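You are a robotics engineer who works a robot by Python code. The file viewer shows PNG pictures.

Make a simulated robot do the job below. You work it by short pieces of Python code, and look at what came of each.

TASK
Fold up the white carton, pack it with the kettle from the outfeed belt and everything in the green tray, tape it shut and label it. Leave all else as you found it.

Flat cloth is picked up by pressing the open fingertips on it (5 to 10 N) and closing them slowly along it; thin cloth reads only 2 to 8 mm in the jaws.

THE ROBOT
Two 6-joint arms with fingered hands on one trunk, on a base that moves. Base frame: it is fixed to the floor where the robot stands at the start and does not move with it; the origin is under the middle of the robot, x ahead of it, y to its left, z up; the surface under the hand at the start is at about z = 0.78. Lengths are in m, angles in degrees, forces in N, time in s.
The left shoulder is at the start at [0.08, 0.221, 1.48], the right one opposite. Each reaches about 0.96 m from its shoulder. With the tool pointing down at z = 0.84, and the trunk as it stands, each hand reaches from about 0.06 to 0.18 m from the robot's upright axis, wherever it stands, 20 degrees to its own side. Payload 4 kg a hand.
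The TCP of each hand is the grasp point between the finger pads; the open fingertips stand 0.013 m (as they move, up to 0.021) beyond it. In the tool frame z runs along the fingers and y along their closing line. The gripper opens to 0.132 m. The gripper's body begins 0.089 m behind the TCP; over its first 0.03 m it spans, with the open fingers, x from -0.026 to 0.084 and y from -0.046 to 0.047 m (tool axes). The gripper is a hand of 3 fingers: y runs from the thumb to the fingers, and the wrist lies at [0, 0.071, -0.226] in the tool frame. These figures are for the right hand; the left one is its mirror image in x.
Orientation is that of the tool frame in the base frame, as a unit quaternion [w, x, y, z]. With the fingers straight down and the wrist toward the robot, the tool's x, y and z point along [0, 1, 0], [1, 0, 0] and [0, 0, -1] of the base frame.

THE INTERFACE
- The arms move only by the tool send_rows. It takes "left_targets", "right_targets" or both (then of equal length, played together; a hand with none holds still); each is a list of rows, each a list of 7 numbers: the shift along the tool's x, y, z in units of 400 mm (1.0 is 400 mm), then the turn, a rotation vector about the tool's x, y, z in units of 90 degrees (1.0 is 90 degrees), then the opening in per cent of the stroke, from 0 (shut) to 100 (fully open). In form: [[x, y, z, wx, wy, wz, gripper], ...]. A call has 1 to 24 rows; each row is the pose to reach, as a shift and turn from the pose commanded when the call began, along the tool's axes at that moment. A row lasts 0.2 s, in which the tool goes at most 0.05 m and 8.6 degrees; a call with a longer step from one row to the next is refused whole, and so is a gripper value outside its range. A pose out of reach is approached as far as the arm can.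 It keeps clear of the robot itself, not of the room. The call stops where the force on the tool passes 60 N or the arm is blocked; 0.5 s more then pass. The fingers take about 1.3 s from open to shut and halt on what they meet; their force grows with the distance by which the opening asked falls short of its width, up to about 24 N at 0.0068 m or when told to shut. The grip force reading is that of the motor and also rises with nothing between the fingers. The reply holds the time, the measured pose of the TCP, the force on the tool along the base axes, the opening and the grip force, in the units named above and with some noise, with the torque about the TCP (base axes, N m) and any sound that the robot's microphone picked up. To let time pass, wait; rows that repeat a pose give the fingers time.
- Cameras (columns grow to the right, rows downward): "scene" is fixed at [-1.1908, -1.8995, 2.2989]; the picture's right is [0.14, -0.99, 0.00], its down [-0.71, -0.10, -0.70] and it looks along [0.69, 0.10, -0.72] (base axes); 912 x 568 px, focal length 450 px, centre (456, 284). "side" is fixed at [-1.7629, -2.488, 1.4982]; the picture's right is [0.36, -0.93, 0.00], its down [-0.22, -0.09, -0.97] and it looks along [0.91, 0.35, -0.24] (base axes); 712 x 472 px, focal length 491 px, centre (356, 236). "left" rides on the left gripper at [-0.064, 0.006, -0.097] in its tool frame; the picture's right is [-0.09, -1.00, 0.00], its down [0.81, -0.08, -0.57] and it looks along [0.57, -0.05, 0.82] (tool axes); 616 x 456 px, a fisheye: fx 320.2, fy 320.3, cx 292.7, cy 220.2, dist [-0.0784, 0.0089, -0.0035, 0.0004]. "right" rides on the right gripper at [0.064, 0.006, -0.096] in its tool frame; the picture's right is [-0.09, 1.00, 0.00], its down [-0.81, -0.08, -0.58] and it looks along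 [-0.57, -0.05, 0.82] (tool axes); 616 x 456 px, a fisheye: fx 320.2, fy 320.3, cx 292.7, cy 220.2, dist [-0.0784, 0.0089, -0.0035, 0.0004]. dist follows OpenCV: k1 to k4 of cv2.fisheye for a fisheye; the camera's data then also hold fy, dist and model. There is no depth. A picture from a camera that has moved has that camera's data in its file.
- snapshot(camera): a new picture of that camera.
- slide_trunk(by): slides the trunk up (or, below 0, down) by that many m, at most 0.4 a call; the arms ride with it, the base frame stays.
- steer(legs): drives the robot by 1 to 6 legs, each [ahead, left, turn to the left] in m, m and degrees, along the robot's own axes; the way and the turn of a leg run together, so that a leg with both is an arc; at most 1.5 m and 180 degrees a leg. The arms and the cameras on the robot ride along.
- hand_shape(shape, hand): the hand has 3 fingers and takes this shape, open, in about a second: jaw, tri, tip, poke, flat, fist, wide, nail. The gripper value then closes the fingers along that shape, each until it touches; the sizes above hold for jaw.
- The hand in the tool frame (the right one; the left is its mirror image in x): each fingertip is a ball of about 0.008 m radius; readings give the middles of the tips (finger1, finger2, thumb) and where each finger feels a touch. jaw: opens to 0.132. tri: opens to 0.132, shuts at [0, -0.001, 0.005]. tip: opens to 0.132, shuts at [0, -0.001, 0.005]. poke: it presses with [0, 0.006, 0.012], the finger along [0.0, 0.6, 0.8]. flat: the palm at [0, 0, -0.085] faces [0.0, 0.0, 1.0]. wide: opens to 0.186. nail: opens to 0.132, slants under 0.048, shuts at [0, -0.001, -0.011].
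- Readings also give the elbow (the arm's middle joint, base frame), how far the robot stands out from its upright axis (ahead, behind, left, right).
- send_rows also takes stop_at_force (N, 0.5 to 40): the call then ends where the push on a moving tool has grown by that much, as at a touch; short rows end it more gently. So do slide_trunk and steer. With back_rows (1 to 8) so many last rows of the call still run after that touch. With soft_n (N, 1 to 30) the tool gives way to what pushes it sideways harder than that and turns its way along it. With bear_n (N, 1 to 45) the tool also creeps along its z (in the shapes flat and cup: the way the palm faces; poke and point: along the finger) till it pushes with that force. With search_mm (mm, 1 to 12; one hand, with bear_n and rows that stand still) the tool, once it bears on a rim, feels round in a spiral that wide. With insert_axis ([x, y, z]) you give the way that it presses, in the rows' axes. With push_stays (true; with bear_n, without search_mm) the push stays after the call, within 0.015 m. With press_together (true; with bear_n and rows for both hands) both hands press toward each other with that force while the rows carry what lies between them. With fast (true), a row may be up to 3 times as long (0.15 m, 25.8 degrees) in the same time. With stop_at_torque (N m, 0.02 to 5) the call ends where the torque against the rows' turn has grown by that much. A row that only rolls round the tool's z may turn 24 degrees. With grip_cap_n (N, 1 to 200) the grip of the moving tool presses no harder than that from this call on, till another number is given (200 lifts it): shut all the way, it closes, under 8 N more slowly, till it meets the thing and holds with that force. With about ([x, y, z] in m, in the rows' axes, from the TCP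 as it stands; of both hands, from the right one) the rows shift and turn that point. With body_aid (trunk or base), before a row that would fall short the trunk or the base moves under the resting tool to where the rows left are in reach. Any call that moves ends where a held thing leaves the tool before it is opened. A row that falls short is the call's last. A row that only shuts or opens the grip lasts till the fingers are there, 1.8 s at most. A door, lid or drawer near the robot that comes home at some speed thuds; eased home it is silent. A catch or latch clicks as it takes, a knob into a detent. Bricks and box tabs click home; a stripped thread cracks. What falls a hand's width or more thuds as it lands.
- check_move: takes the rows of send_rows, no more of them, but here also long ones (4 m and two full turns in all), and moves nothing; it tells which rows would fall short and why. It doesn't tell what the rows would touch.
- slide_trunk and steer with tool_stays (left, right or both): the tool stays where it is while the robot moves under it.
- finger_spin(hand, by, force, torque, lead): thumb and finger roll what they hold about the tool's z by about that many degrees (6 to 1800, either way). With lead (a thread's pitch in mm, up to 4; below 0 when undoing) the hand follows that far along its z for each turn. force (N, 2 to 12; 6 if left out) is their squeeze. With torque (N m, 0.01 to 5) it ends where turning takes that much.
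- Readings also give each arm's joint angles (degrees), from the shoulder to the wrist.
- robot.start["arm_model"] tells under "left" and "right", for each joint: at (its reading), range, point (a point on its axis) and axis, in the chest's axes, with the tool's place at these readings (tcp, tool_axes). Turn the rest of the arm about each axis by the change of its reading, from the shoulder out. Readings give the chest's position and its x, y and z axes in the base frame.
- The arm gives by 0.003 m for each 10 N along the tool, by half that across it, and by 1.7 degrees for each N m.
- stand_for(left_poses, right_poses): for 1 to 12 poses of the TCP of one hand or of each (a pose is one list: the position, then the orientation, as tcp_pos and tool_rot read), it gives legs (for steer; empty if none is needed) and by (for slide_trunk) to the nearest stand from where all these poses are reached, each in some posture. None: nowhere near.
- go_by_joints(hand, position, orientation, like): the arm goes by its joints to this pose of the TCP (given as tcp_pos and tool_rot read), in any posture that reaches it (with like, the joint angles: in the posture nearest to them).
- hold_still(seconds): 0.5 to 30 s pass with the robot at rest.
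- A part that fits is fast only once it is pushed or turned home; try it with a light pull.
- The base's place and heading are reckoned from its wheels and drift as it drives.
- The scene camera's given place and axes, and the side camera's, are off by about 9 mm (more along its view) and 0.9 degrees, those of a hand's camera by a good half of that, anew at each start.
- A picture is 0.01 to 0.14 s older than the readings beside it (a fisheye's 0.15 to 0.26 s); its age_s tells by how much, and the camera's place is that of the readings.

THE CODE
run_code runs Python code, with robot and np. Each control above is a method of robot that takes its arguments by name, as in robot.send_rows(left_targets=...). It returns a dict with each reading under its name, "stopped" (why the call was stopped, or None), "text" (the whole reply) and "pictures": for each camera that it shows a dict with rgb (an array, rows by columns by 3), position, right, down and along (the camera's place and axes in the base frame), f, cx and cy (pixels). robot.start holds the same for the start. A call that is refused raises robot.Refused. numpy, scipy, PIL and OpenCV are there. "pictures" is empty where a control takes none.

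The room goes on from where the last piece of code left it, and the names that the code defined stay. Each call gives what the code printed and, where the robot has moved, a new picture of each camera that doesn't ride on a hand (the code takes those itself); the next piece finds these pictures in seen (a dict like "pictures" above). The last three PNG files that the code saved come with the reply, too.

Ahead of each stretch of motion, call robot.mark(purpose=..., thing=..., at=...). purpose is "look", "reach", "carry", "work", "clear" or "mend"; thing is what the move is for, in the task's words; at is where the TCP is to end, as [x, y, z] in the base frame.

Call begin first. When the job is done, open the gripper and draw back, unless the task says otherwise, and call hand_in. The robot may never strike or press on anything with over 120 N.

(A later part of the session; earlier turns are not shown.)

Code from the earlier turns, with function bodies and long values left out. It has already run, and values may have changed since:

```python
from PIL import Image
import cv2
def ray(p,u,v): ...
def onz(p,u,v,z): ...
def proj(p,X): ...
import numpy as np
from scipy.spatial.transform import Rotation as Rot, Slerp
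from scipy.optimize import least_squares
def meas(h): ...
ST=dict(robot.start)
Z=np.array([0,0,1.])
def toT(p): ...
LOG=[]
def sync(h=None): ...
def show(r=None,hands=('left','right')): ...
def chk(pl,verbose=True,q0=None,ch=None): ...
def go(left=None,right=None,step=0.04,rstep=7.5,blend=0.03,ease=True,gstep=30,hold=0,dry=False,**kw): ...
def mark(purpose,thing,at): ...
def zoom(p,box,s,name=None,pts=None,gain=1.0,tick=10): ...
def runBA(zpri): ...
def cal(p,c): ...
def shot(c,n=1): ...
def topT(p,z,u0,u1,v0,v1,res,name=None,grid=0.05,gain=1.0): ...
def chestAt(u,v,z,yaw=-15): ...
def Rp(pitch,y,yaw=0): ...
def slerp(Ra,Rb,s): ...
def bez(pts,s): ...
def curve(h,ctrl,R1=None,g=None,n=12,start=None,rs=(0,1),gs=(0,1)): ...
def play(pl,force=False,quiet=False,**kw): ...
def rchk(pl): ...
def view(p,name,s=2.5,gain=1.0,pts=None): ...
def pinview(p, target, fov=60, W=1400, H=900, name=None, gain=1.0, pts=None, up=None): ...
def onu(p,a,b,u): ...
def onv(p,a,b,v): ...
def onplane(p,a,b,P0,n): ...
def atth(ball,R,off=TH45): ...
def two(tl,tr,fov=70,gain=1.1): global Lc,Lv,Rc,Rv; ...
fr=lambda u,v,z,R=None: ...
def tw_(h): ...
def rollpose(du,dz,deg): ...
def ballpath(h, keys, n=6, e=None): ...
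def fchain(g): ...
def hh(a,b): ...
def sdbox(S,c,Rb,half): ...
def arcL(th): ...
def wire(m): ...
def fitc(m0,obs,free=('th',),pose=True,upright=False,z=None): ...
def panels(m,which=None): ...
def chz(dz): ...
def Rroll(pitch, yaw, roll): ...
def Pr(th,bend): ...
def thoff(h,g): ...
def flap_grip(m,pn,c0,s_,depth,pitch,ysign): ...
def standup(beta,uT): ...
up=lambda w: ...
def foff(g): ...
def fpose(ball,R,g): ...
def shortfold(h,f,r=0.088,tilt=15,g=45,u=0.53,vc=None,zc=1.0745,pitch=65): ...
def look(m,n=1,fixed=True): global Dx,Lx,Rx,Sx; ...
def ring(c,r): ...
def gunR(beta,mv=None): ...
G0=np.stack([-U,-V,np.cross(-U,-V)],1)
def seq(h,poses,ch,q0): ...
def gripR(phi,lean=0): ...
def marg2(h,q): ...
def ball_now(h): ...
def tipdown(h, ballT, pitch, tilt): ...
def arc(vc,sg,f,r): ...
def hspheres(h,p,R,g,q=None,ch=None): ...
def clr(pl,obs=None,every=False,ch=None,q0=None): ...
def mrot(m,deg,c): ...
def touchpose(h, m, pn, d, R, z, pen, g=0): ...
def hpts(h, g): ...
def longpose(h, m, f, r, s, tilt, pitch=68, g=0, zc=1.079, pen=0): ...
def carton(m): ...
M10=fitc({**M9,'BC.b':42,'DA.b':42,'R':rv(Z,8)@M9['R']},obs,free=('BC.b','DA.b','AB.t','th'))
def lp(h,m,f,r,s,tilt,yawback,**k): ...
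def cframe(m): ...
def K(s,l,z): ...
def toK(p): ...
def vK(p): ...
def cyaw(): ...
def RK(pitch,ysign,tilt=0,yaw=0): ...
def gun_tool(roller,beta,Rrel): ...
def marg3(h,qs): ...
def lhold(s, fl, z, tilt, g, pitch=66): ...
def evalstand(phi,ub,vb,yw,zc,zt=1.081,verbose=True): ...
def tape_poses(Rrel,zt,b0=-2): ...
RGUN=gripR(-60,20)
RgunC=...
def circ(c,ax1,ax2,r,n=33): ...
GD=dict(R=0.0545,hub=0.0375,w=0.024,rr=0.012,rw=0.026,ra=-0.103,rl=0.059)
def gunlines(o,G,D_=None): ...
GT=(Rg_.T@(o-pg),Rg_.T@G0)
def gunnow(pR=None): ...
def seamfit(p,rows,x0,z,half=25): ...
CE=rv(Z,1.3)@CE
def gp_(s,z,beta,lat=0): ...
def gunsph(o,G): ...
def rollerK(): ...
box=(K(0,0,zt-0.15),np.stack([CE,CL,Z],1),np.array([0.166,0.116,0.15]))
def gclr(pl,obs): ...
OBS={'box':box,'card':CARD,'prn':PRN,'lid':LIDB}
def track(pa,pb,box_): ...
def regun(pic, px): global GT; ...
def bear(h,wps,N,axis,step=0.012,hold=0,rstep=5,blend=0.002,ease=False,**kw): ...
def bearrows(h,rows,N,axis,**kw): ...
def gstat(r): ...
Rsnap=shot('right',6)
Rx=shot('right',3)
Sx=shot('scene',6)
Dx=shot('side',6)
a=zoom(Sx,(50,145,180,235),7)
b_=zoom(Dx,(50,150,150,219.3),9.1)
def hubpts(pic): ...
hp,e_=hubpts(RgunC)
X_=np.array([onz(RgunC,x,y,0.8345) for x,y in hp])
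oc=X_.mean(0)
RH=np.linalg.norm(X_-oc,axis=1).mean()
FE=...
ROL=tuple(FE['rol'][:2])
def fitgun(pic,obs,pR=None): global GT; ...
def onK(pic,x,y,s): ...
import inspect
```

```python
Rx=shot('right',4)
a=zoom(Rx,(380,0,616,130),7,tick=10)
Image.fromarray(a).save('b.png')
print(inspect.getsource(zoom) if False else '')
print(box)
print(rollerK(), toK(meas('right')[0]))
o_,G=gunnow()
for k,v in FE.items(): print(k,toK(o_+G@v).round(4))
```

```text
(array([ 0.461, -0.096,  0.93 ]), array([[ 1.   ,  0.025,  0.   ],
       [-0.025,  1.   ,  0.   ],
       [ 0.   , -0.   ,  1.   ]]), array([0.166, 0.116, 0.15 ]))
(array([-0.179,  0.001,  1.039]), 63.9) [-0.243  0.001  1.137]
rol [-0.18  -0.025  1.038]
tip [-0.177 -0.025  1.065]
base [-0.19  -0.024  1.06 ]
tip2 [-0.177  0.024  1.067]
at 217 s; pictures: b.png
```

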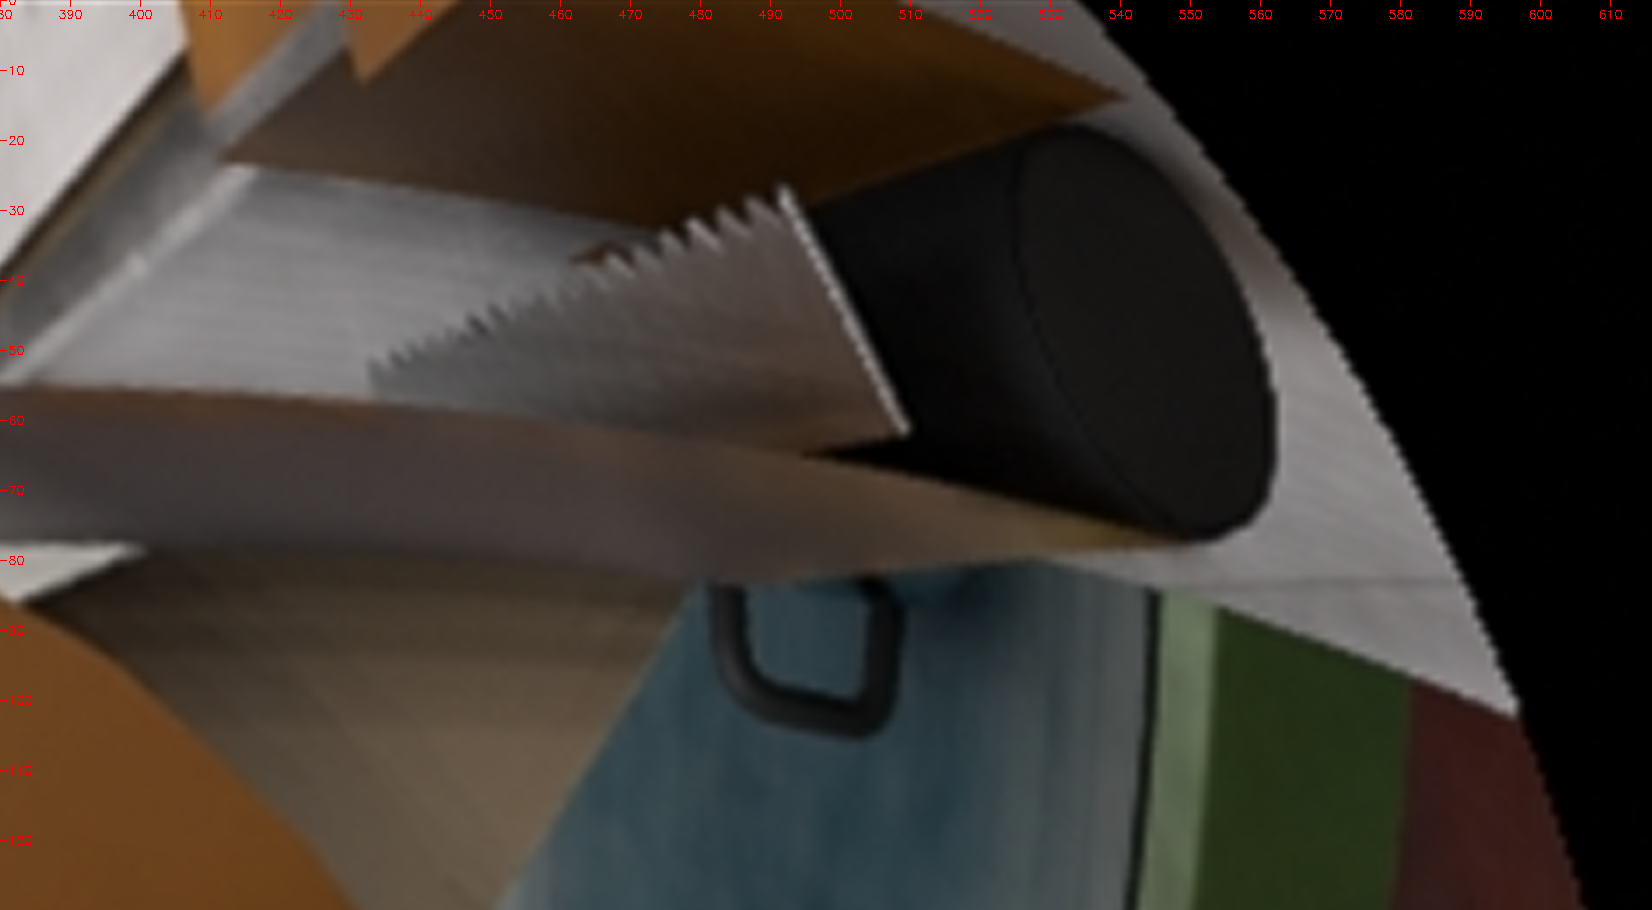

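```python
sync('right')
s0,z0=rollerK()[0][0],rollerK()[0][2]; b0=rollerK()[1]
pl={'right':[gp_(-0.179,z,b,0.001) for z,b in [(1.039,63.9),(1.03,63.9),(1.023,63.9),(1.023,57),(1.023,50),(1.023,43),(1.023,36)]]}
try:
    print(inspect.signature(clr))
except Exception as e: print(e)
clr(pl,{'box':OBS['box']})
gclr(pl,{'box':OBS['box']})
print([np.round(q) for q in chk.qs['right']])
for p,R,g in pl['right']:
    o_,G=gunnow((p,R)); cam=p+R@np.array([0.064,0.006,-0.096])
    print('tip',toK(o_+G@FE['tip']).round(3),'cam',toK(cam).round(3),'f',toK(p+R@np.array([0,0.058,0.005])).round(3),'th',toK(p+R@np.array([0,-0.058,0.005])).round(3))
```

```text
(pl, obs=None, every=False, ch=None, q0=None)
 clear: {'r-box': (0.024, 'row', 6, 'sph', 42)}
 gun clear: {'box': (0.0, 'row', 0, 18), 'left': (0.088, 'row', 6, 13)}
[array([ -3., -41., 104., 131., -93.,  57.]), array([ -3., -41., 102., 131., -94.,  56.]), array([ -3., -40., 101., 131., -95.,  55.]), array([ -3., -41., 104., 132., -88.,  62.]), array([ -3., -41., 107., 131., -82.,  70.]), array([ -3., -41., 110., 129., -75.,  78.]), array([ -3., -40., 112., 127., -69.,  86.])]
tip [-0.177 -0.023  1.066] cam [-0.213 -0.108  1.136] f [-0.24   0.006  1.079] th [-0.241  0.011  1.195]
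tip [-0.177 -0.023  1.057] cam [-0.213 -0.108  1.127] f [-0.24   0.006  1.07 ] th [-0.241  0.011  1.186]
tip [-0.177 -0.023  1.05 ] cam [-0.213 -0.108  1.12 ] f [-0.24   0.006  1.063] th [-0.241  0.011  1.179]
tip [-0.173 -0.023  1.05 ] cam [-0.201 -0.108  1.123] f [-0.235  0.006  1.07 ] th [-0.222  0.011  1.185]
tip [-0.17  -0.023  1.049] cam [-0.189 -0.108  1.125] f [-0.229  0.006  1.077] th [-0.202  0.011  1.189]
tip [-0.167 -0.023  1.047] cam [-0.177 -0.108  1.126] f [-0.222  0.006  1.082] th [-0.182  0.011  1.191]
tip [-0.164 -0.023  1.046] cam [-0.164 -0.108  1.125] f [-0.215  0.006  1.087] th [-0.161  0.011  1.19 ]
at 217 s; pictures: none, as the robot has not moved
```

```python
pe=gp_(-0.179,1.023,63.9,0.001)
mark('work','tape gun: roll the tape leg down the near wall',pe[0])
rows=[gp_(-0.179,z,63.9,0.001) for z in (1.039,1.039,1.037,1.033,1.029,1.025,1.023,1.023)]
r=bearrows('right',rows,4,CE); gstat(r); print(r.get('heard'), '|', [l for l in r['text'].split('\n') if 'heard' in l])
Rx=shot('right',2); Lx=shot('left',2)
Image.fromarray(zoom(Rx,(380,0,616,130),7,tick=10)).save('b.png')
```

```text
t 219.1 stopped: None
  right T [ 0.234 -0.025  1.121] F(T) [-3.  -0.9 -2.7] tq [-0.1   0.15  0.01] w 0.0965 gf 23.9 q [ -4. -40. 101. 131. -94.  55.] err [0. 0. 0.] 0.0
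   | left_still pressing with: 12
   | left_touch: [-, [0.0148, 0.0185, -0.0042], -]
   | right_touch: [[0.0085, 0.0514, 0.0047], [-0.0113, 0.0523, 0.0054], [-0.0006, -0.0514, 0.0041]]
   | right joints allow a turn about the tool's z of: [30.0, -40.0]
roller (array([-0.179,  0.002,  1.022]), 63.4) FR [-3.1 -0.2 -2.7] tq [-0.06  0.17  0.01] FL [ 1.3  1.5 10.8] left at [-0.04   0.086  1.089]
None | []
at 219 s; pictures: scene, side, b.png
```

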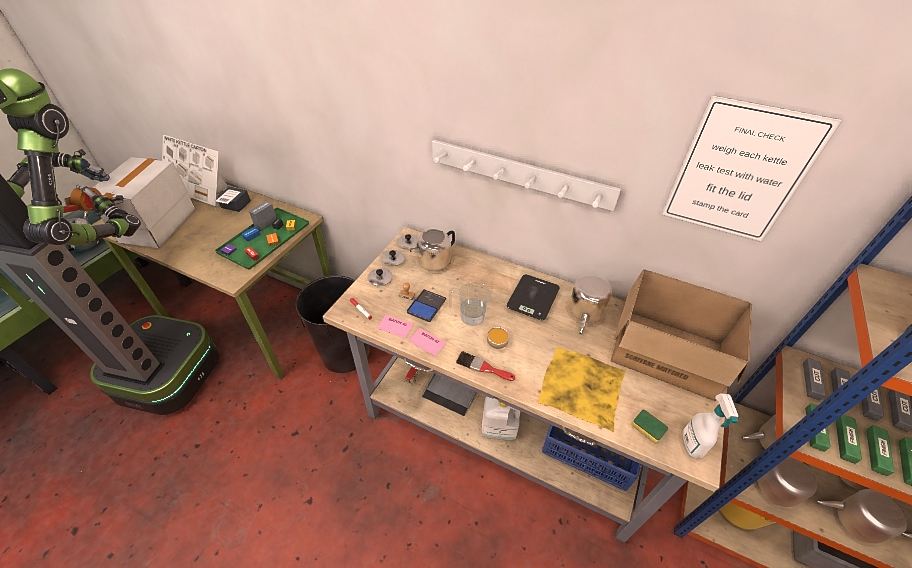

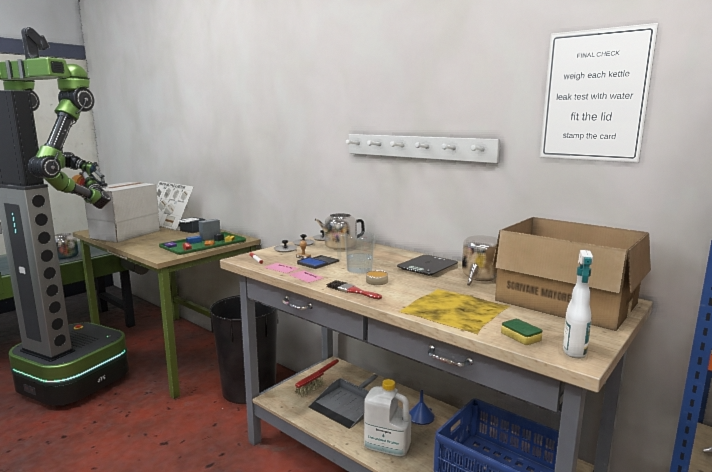

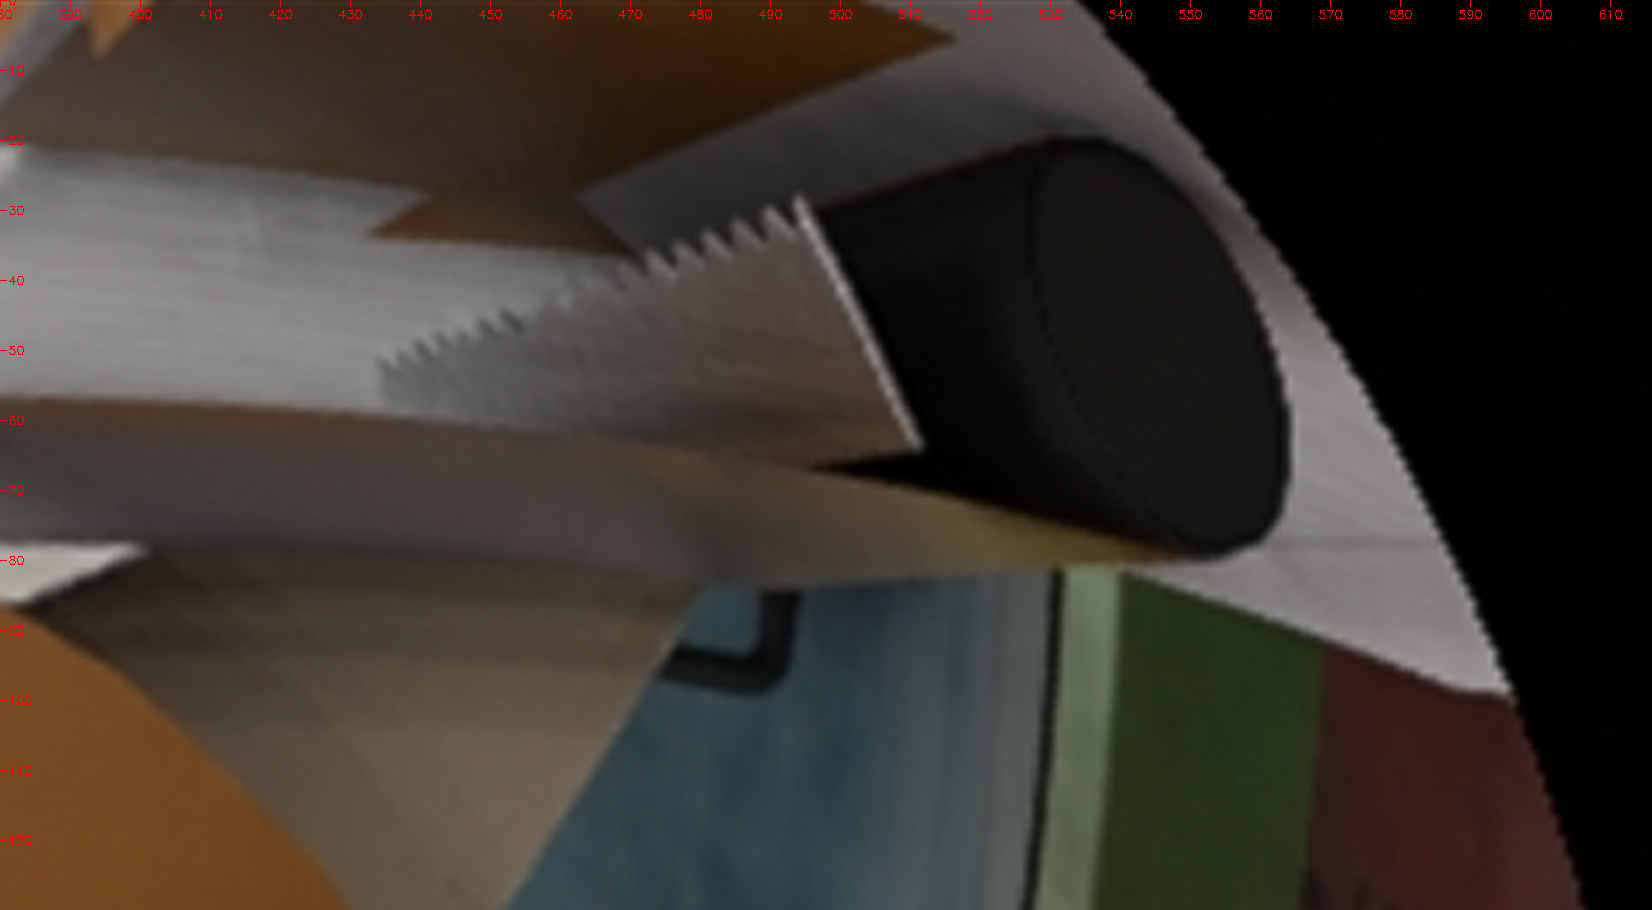

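```python
rk,b_=rollerK()
rows=[gp_(rk[0],z,b_,rk[1]) for z in (1.022,1.022,1.022,1.020,1.017,1.014,1.014,1.014)]
r=bearrows('right',rows,6,CE); gstat(r); print(r.get('heard'))
Rx=shot('right',2); Lx=shot('left',2)
Image.fromarray(zoom(Rx,(380,0,616,130),7,tick=10)).save('b.png')
```

```text
t 221.0 stopped: None
  right T [ 0.234 -0.027  1.113] F(T) [-6.8 -0.2 -2.4] tq [-0.08  0.36 -0.01] w 0.0969 gf 24.4 q [ -3. -39.  99. 131. -95.  55.] err [0. 0. 0.] 0.0
   | left_mean force: [2.83, 1.07, 11.49]
   | left_still pressing with: 12
   | left_touch: [-, [0.0151, 0.0194, -0.0036], -]
   | right_mean force: [-5.27, 0.03, -2.35]
   | right_touch: [[0.01, 0.051, 0.0051], [-0.0114, 0.0515, 0.0048], [0.0, -0.0533, 0.0022]]
   | right joints allow a turn about the tool's z of: [40.0, -40.0]
   | heard: rip
roller (array([-0.18 ,  0.001,  1.014]), 63.0) FR [-6.6  1.4 -2.4] tq [ 0.01  0.37 -0.01] FL [ 3.2  0.3 10.8] left at [-0.04   0.086  1.089]
rip
at 221 s; pictures: scene, side, b.png
```

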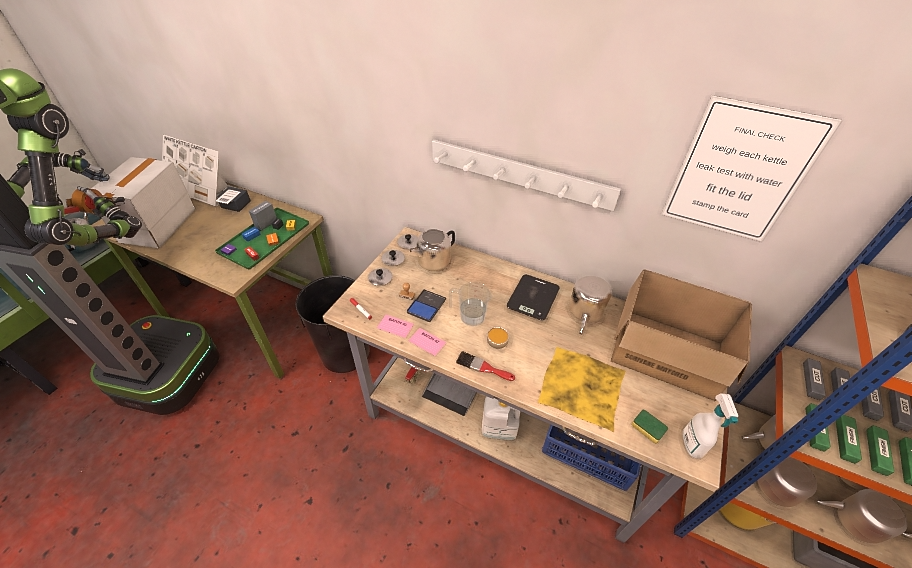

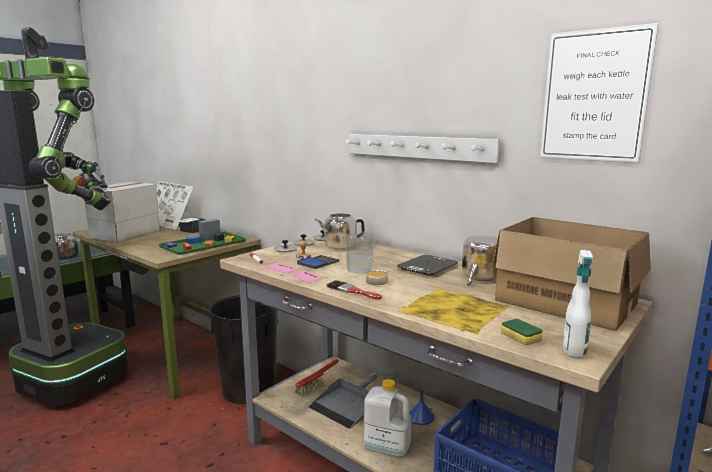

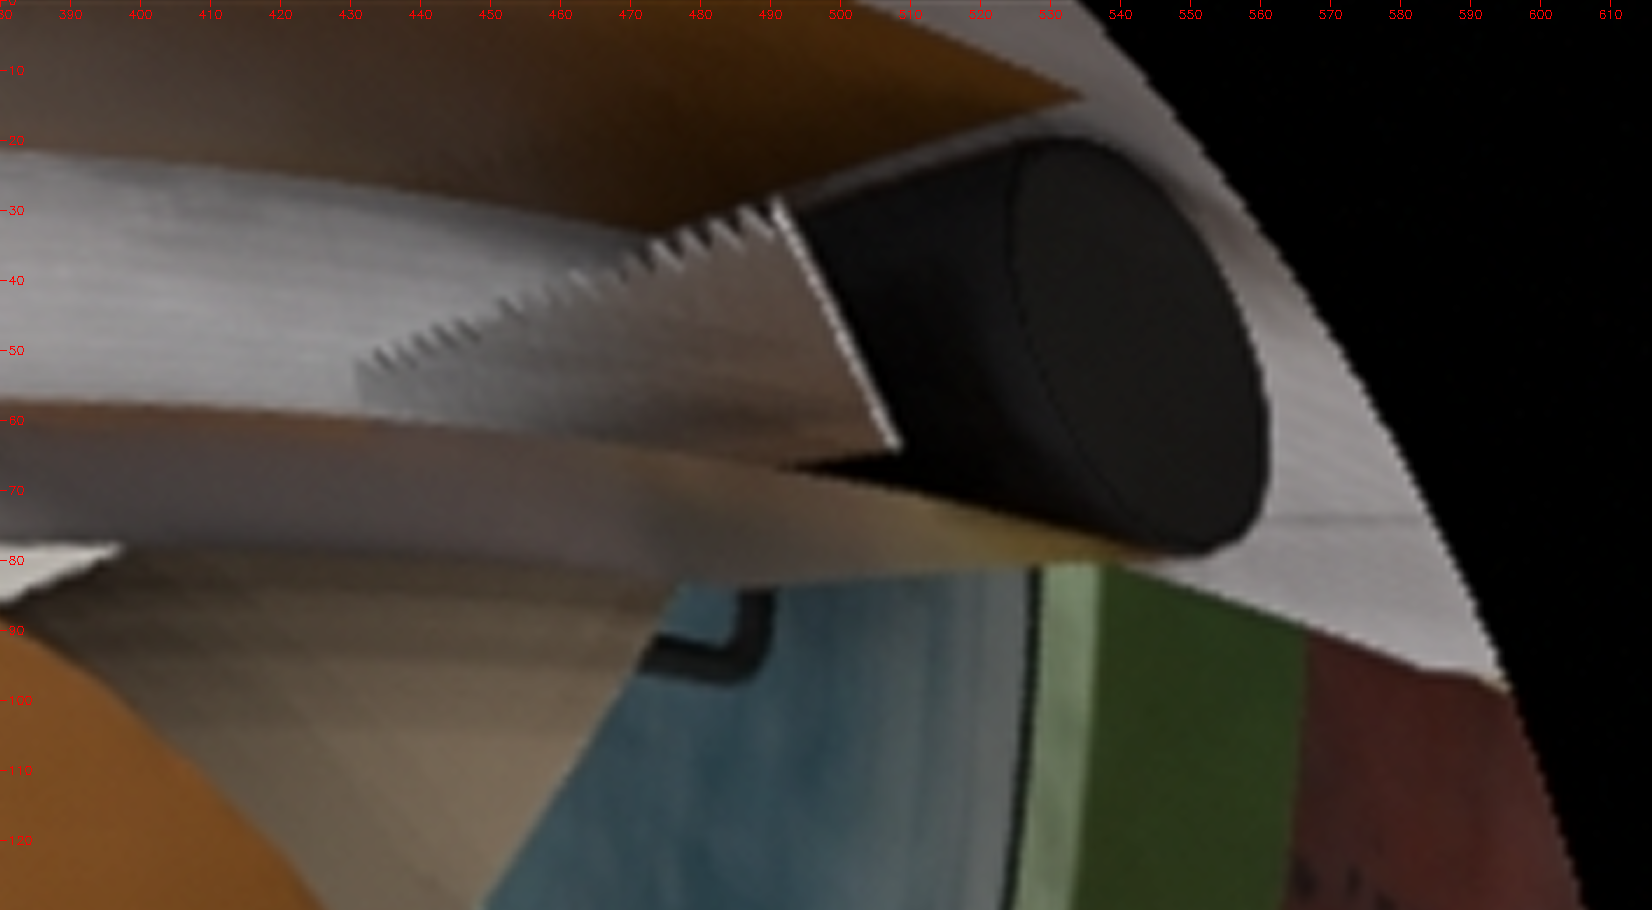

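```python
rk,b_=rollerK()
rows=[gp_(-0.1805,1.014,b,0.001) for b in (58,52,46,42,38,35,35)]
mark('work','tape gun: tilt the blade onto the tape to cut it',rows[-1][0])
r=play({'right':rows},quiet=True); show(r,('right',)); gstat(r); print(r.get('heard'))
Rx=shot('right',2); Lx=shot('left',2)
Image.fromarray(zoom(Rx,(380,0,616,130),7,tick=10)).save('b.png')
```

```text
t 222.8 stopped: None
  right T [ 0.286 -0.015  1.133] F(T) [-8.6 -2.1  0.3] tq [-0.08  0.37  0.04] w 0.0969 gf 24.1 q [ -3. -40. 111. 127. -69.  85.] err [-0.3 -1.   2. ] 0.2
   | left_still pressing with: 12
   | left_touch: [-, [0.0148, 0.0188, -0.0044], -]
   | right_touch: [[0.0097, 0.0514, 0.0042], [-0.0104, 0.052, 0.0053], [0.0008, -0.0529, 0.0031]]
   | right joints allow a turn about the tool's z of: [60.0, -80.0]
   | heard: snap
roller (array([-0.181,  0.   ,  1.016]), 34.9) FR [-8.8 -0.   0.3] tq [0.01 0.38 0.04] FL [ 4.6  0.3 10.2] left at [-0.04   0.086  1.089]
snap
at 223 s; pictures: scene, side, b.png
```

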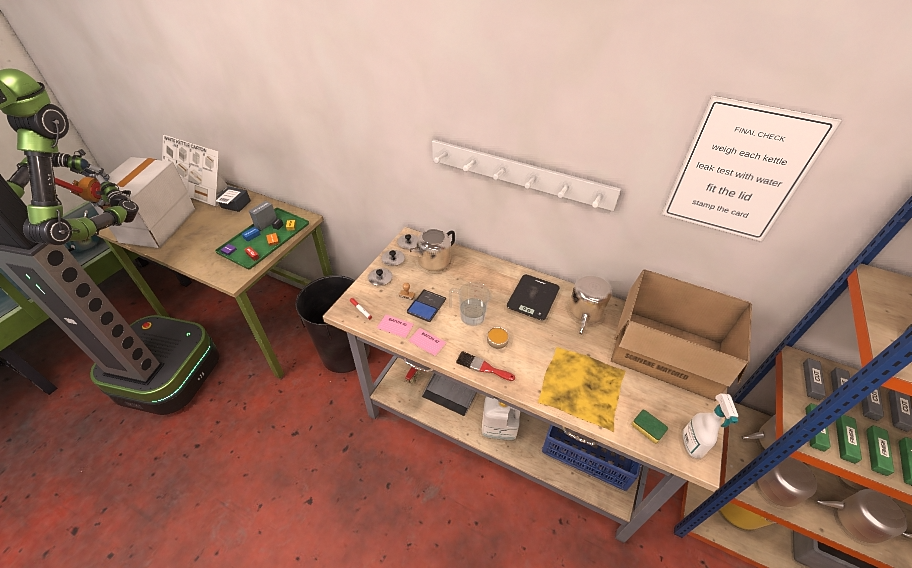

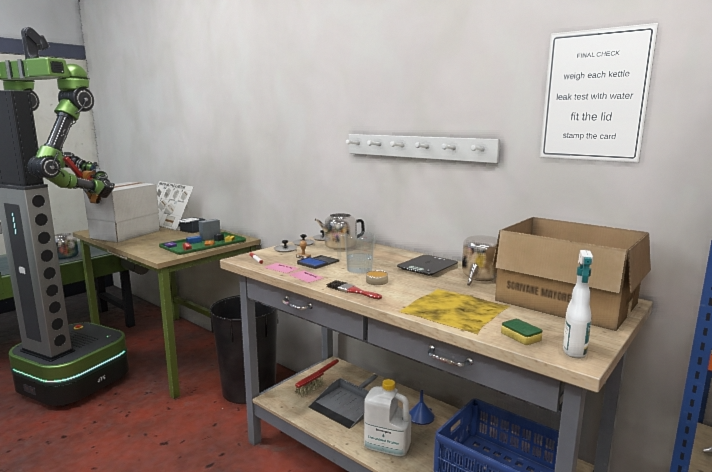

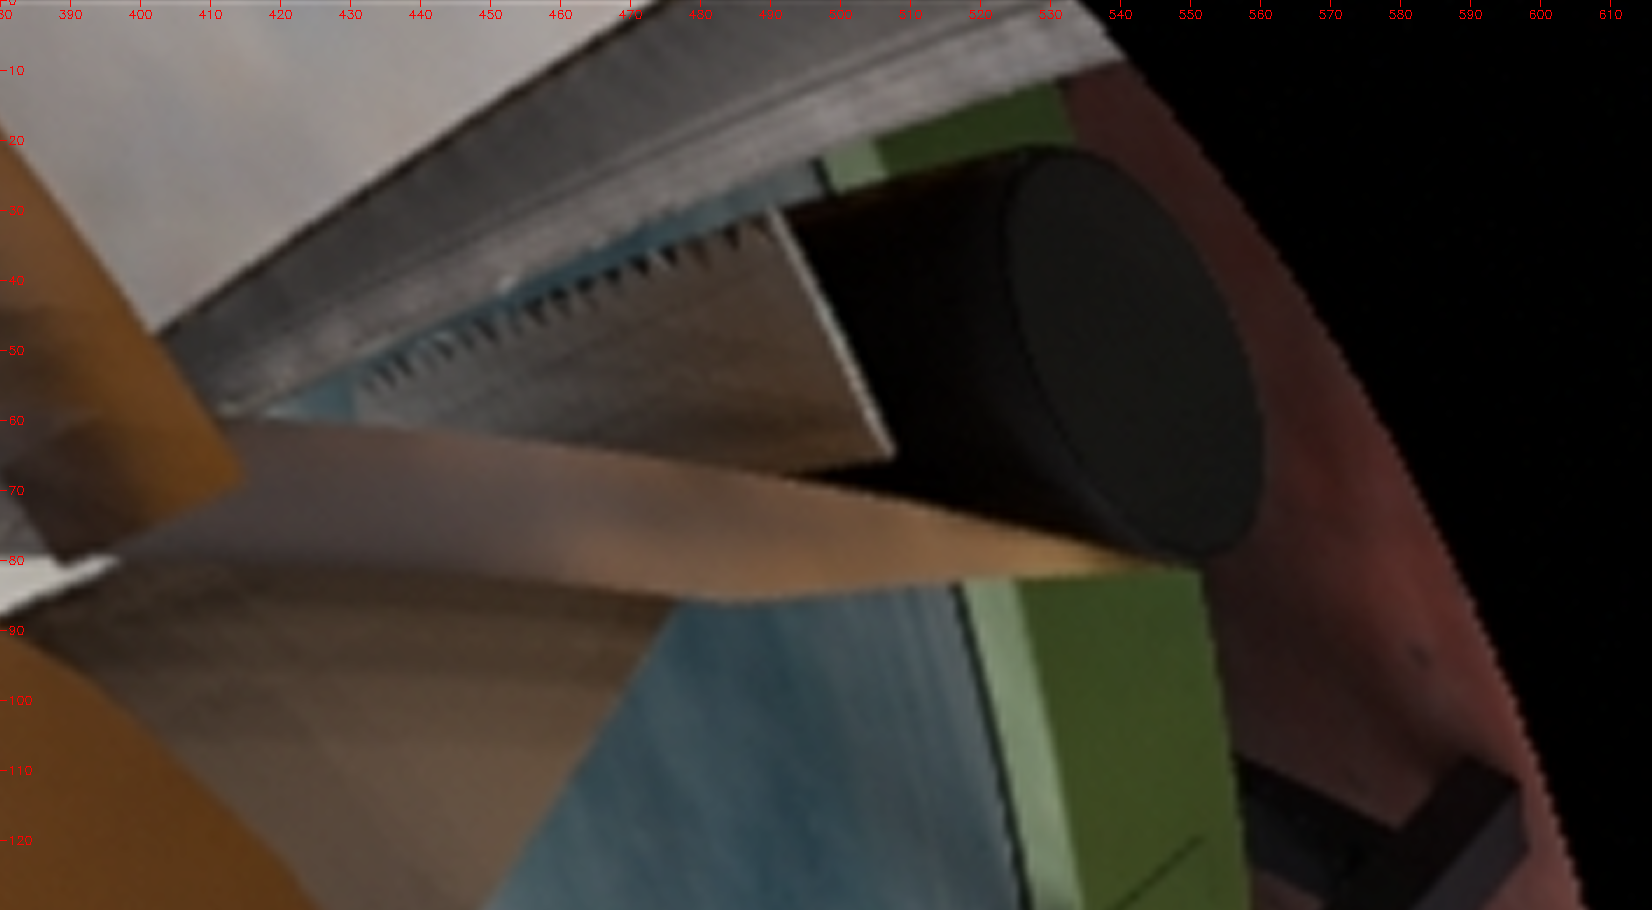

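```python
sync('right')
Rx=shot('right',2)
fitgun(Rx,dict(rol=(541.5,51.5),tip=(490,29.5),base=(507.5,65),tip2=(430,54)))
print(rollerK())
wps=[gp_(-0.203,1.025,35,0.0),gp_(-0.205,1.115,28,0),gp_(-0.075,1.125,20,0),gp_(-0.055,1.099,20,0)]
pl=go(right=wps,step=0.035,blend=0.015,dry=True); print(len(pl['right']))
clr(pl,{'box':OBS['box']}); gclr(pl,{'box':OBS['box']})
print([np.round(q) for q in chk.qs['right']][::3])
pl2={'right':[gp_(s,1.0925,20,0) for s in np.linspace(-0.055,-0.167,6)]+[gp_(-0.179,1.0805,20,0),gp_(-0.179,1.062,20,0)]}
clr(pl2,{'box':OBS['box']}); gclr(pl2,{'box':OBS['box']})
print([np.round(q) for q in chk.qs['right']])
```

```text
gun in tool [-4.  -2.3 -4.4] vs nominal [-2.8 -0.4  3.1] rms 0.33
(array([-0.182,  0.001,  1.018]), 34.6)
 chk right 10 rows err 0.0002  margin 16 jump 8 end [ -3. -19. 117. 103. -51. 130.]
10
 clear: {'r-box': (0.021, 'row', 0, 'sph', 42)}
 gun clear: {'box': (0.006, 'row', 9, 16), 'left': (0.035, 'row', 8, 16)}
[array([ -3., -41., 112., 127., -70.,  86.]), array([ -3., -46., 131., 117., -59., 106.]), array([ -3., -29., 127., 105., -52., 127.]), array([ -3., -19., 117., 103., -51., 130.])]
 clear: {'r-box': (0.053, 'row', 7, 'sph', 42)}
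 gun clear: {'box': (-0.001, 'row', 0, 16), 'left': (0.041, 'row', 1, 12)}
[array([ -3., -19., 116., 104., -51., 129.]), array([ -3., -22., 119., 105., -52., 127.]), array([ -3., -26., 121., 106., -52., 126.]), array([ -3., -29., 123., 107., -52., 124.]), array([ -3., -33., 125., 108., -53., 122.]), array([ -3., -37., 127., 110., -54., 120.]), array([ -3., -39., 126., 112., -55., 116.]), array([ -3., -38., 122., 113., -56., 113.])]
at 223 s; pictures: none, as the robot has not moved
```

```python
mark('mend','tape gun: bring the roller over the gap in the bottom tape',wps[-1][0])
r=play(pl,quiet=True); show(r,('right',)); gstat(r); print(r.get('heard'))
look(M10,2)
```

```text
t 225.2 stopped: None
  right T [0.441 0.021 1.212] F(T) [ 0.1 -0.2 -4.7] tq [ 0.01 -0.05  0.01] w 0.097 gf 23.7 q [ -3. -19. 118. 104. -52. 128.] err [ 3.5 -0.1  0.7] 1.0
   | left_still pressing with: 12
   | left_touch: [-, [0.0153, 0.0186, -0.0042], -]
   | right_touch: [[0.0108, 0.0507, 0.0059], [-0.0114, 0.0517, 0.0051], [0.0001, -0.0531, 0.0032]]
   | right joints allow a turn about the tool's z of: [20.0, -100.0]
roller (array([-0.05 , -0.001,  1.099]), 21.0) FR [ 0.  -0.2 -4.7] tq [ 0.   -0.05  0.01] FL [-0.6  0.6 12.3] left at [-0.04   0.086  1.089]
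None
at 225 s; pictures: scene, side, hands.png, a.png
```

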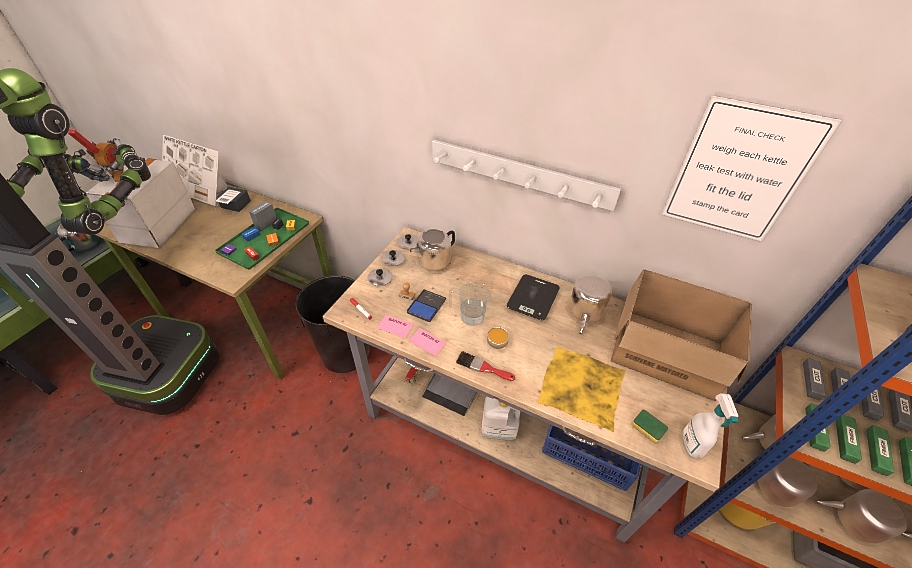

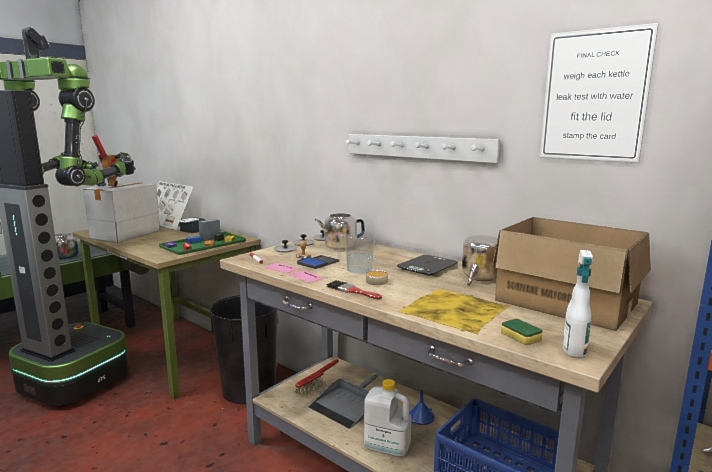

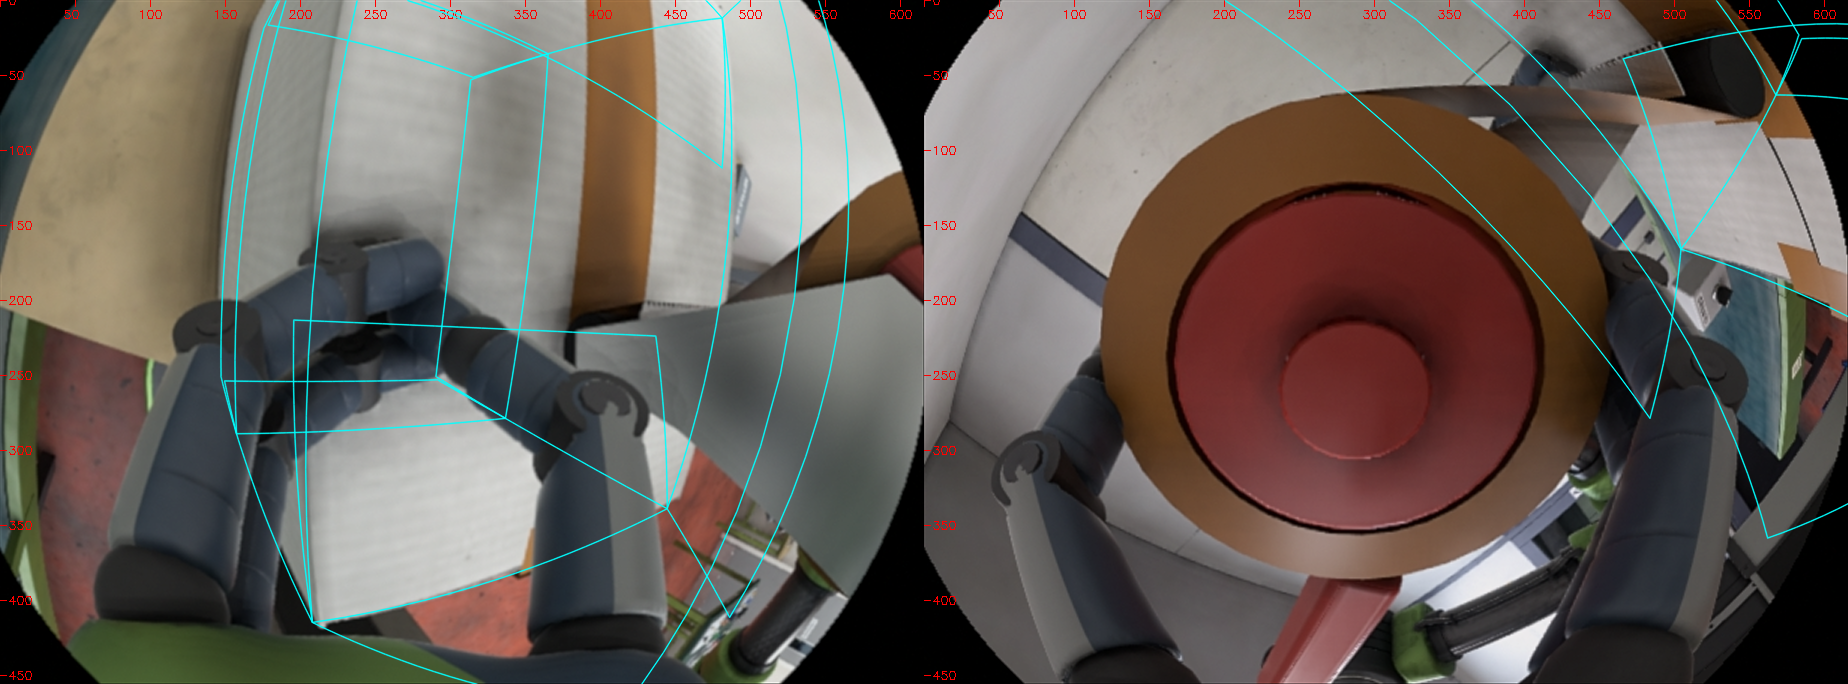

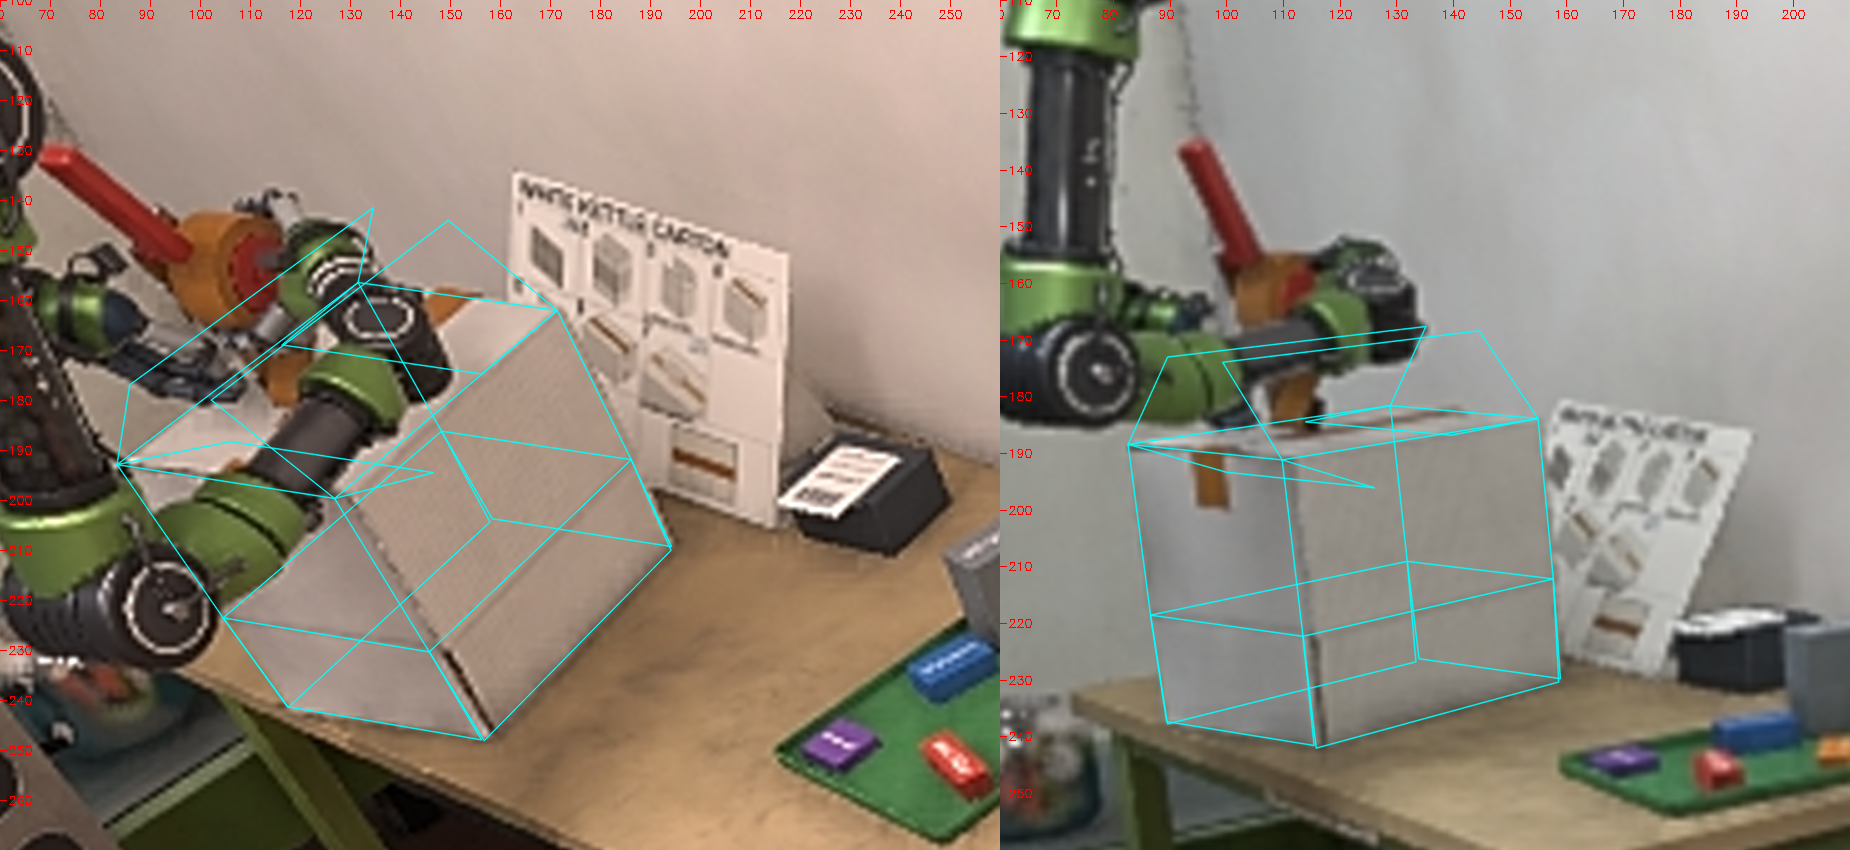

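```python
sync('right'); rk,b_=rollerK()
ss=list(np.linspace(rk[0],-0.162,15)[1:])
rows=[gp_(rk[0],1.096,b_,0),gp_(rk[0],1.0935,b_,0),gp_(rk[0],1.0935,b_,0),gp_(rk[0],1.0935,b_,0),gp_(rk[0],1.0935,b_,0)]+[gp_(s,1.0935,b_,0) for s in ss]
mark('mend','tape gun: roll tape over the gap in the bottom seam',rows[-1][0])
r=bearrows('right',rows,6,-Z); gstat(r); print(r.get('heard'))
look(M10,2)
```

```text
t 229.4 stopped: None
  right T [ 0.331 -0.004  1.204] F(T) [ 0.3 -1.1  2.7] tq [-0.09 -0.02 -0.01] w 0.0969 gf 23.8 q [ -3. -37. 127. 111. -54. 118.] err [0. 0. 0.] 0.0
   | left_still pressing with: 12
   | left_touch: [-, [0.0147, 0.0182, -0.0038], -]
   | right_touch: [[0.0093, 0.0478, 0.0058], [-0.0106, 0.0489, 0.0058], [-0.0003, -0.056, 0.0025]]
   | right joints allow a turn about the tool's z of: [30.0, -100.0]
   | heard: rip, rip, rip
roller (array([-0.162,  0.   ,  1.092]), 21.0) FR [ 0.  -1.1  2.7] tq [-0.09 -0.   -0.01] FL [-0.2  0.9 12. ] left at [-0.04   0.086  1.089]
rip, rip, rip
at 229 s; pictures: scene, side, hands.png, a.png
```

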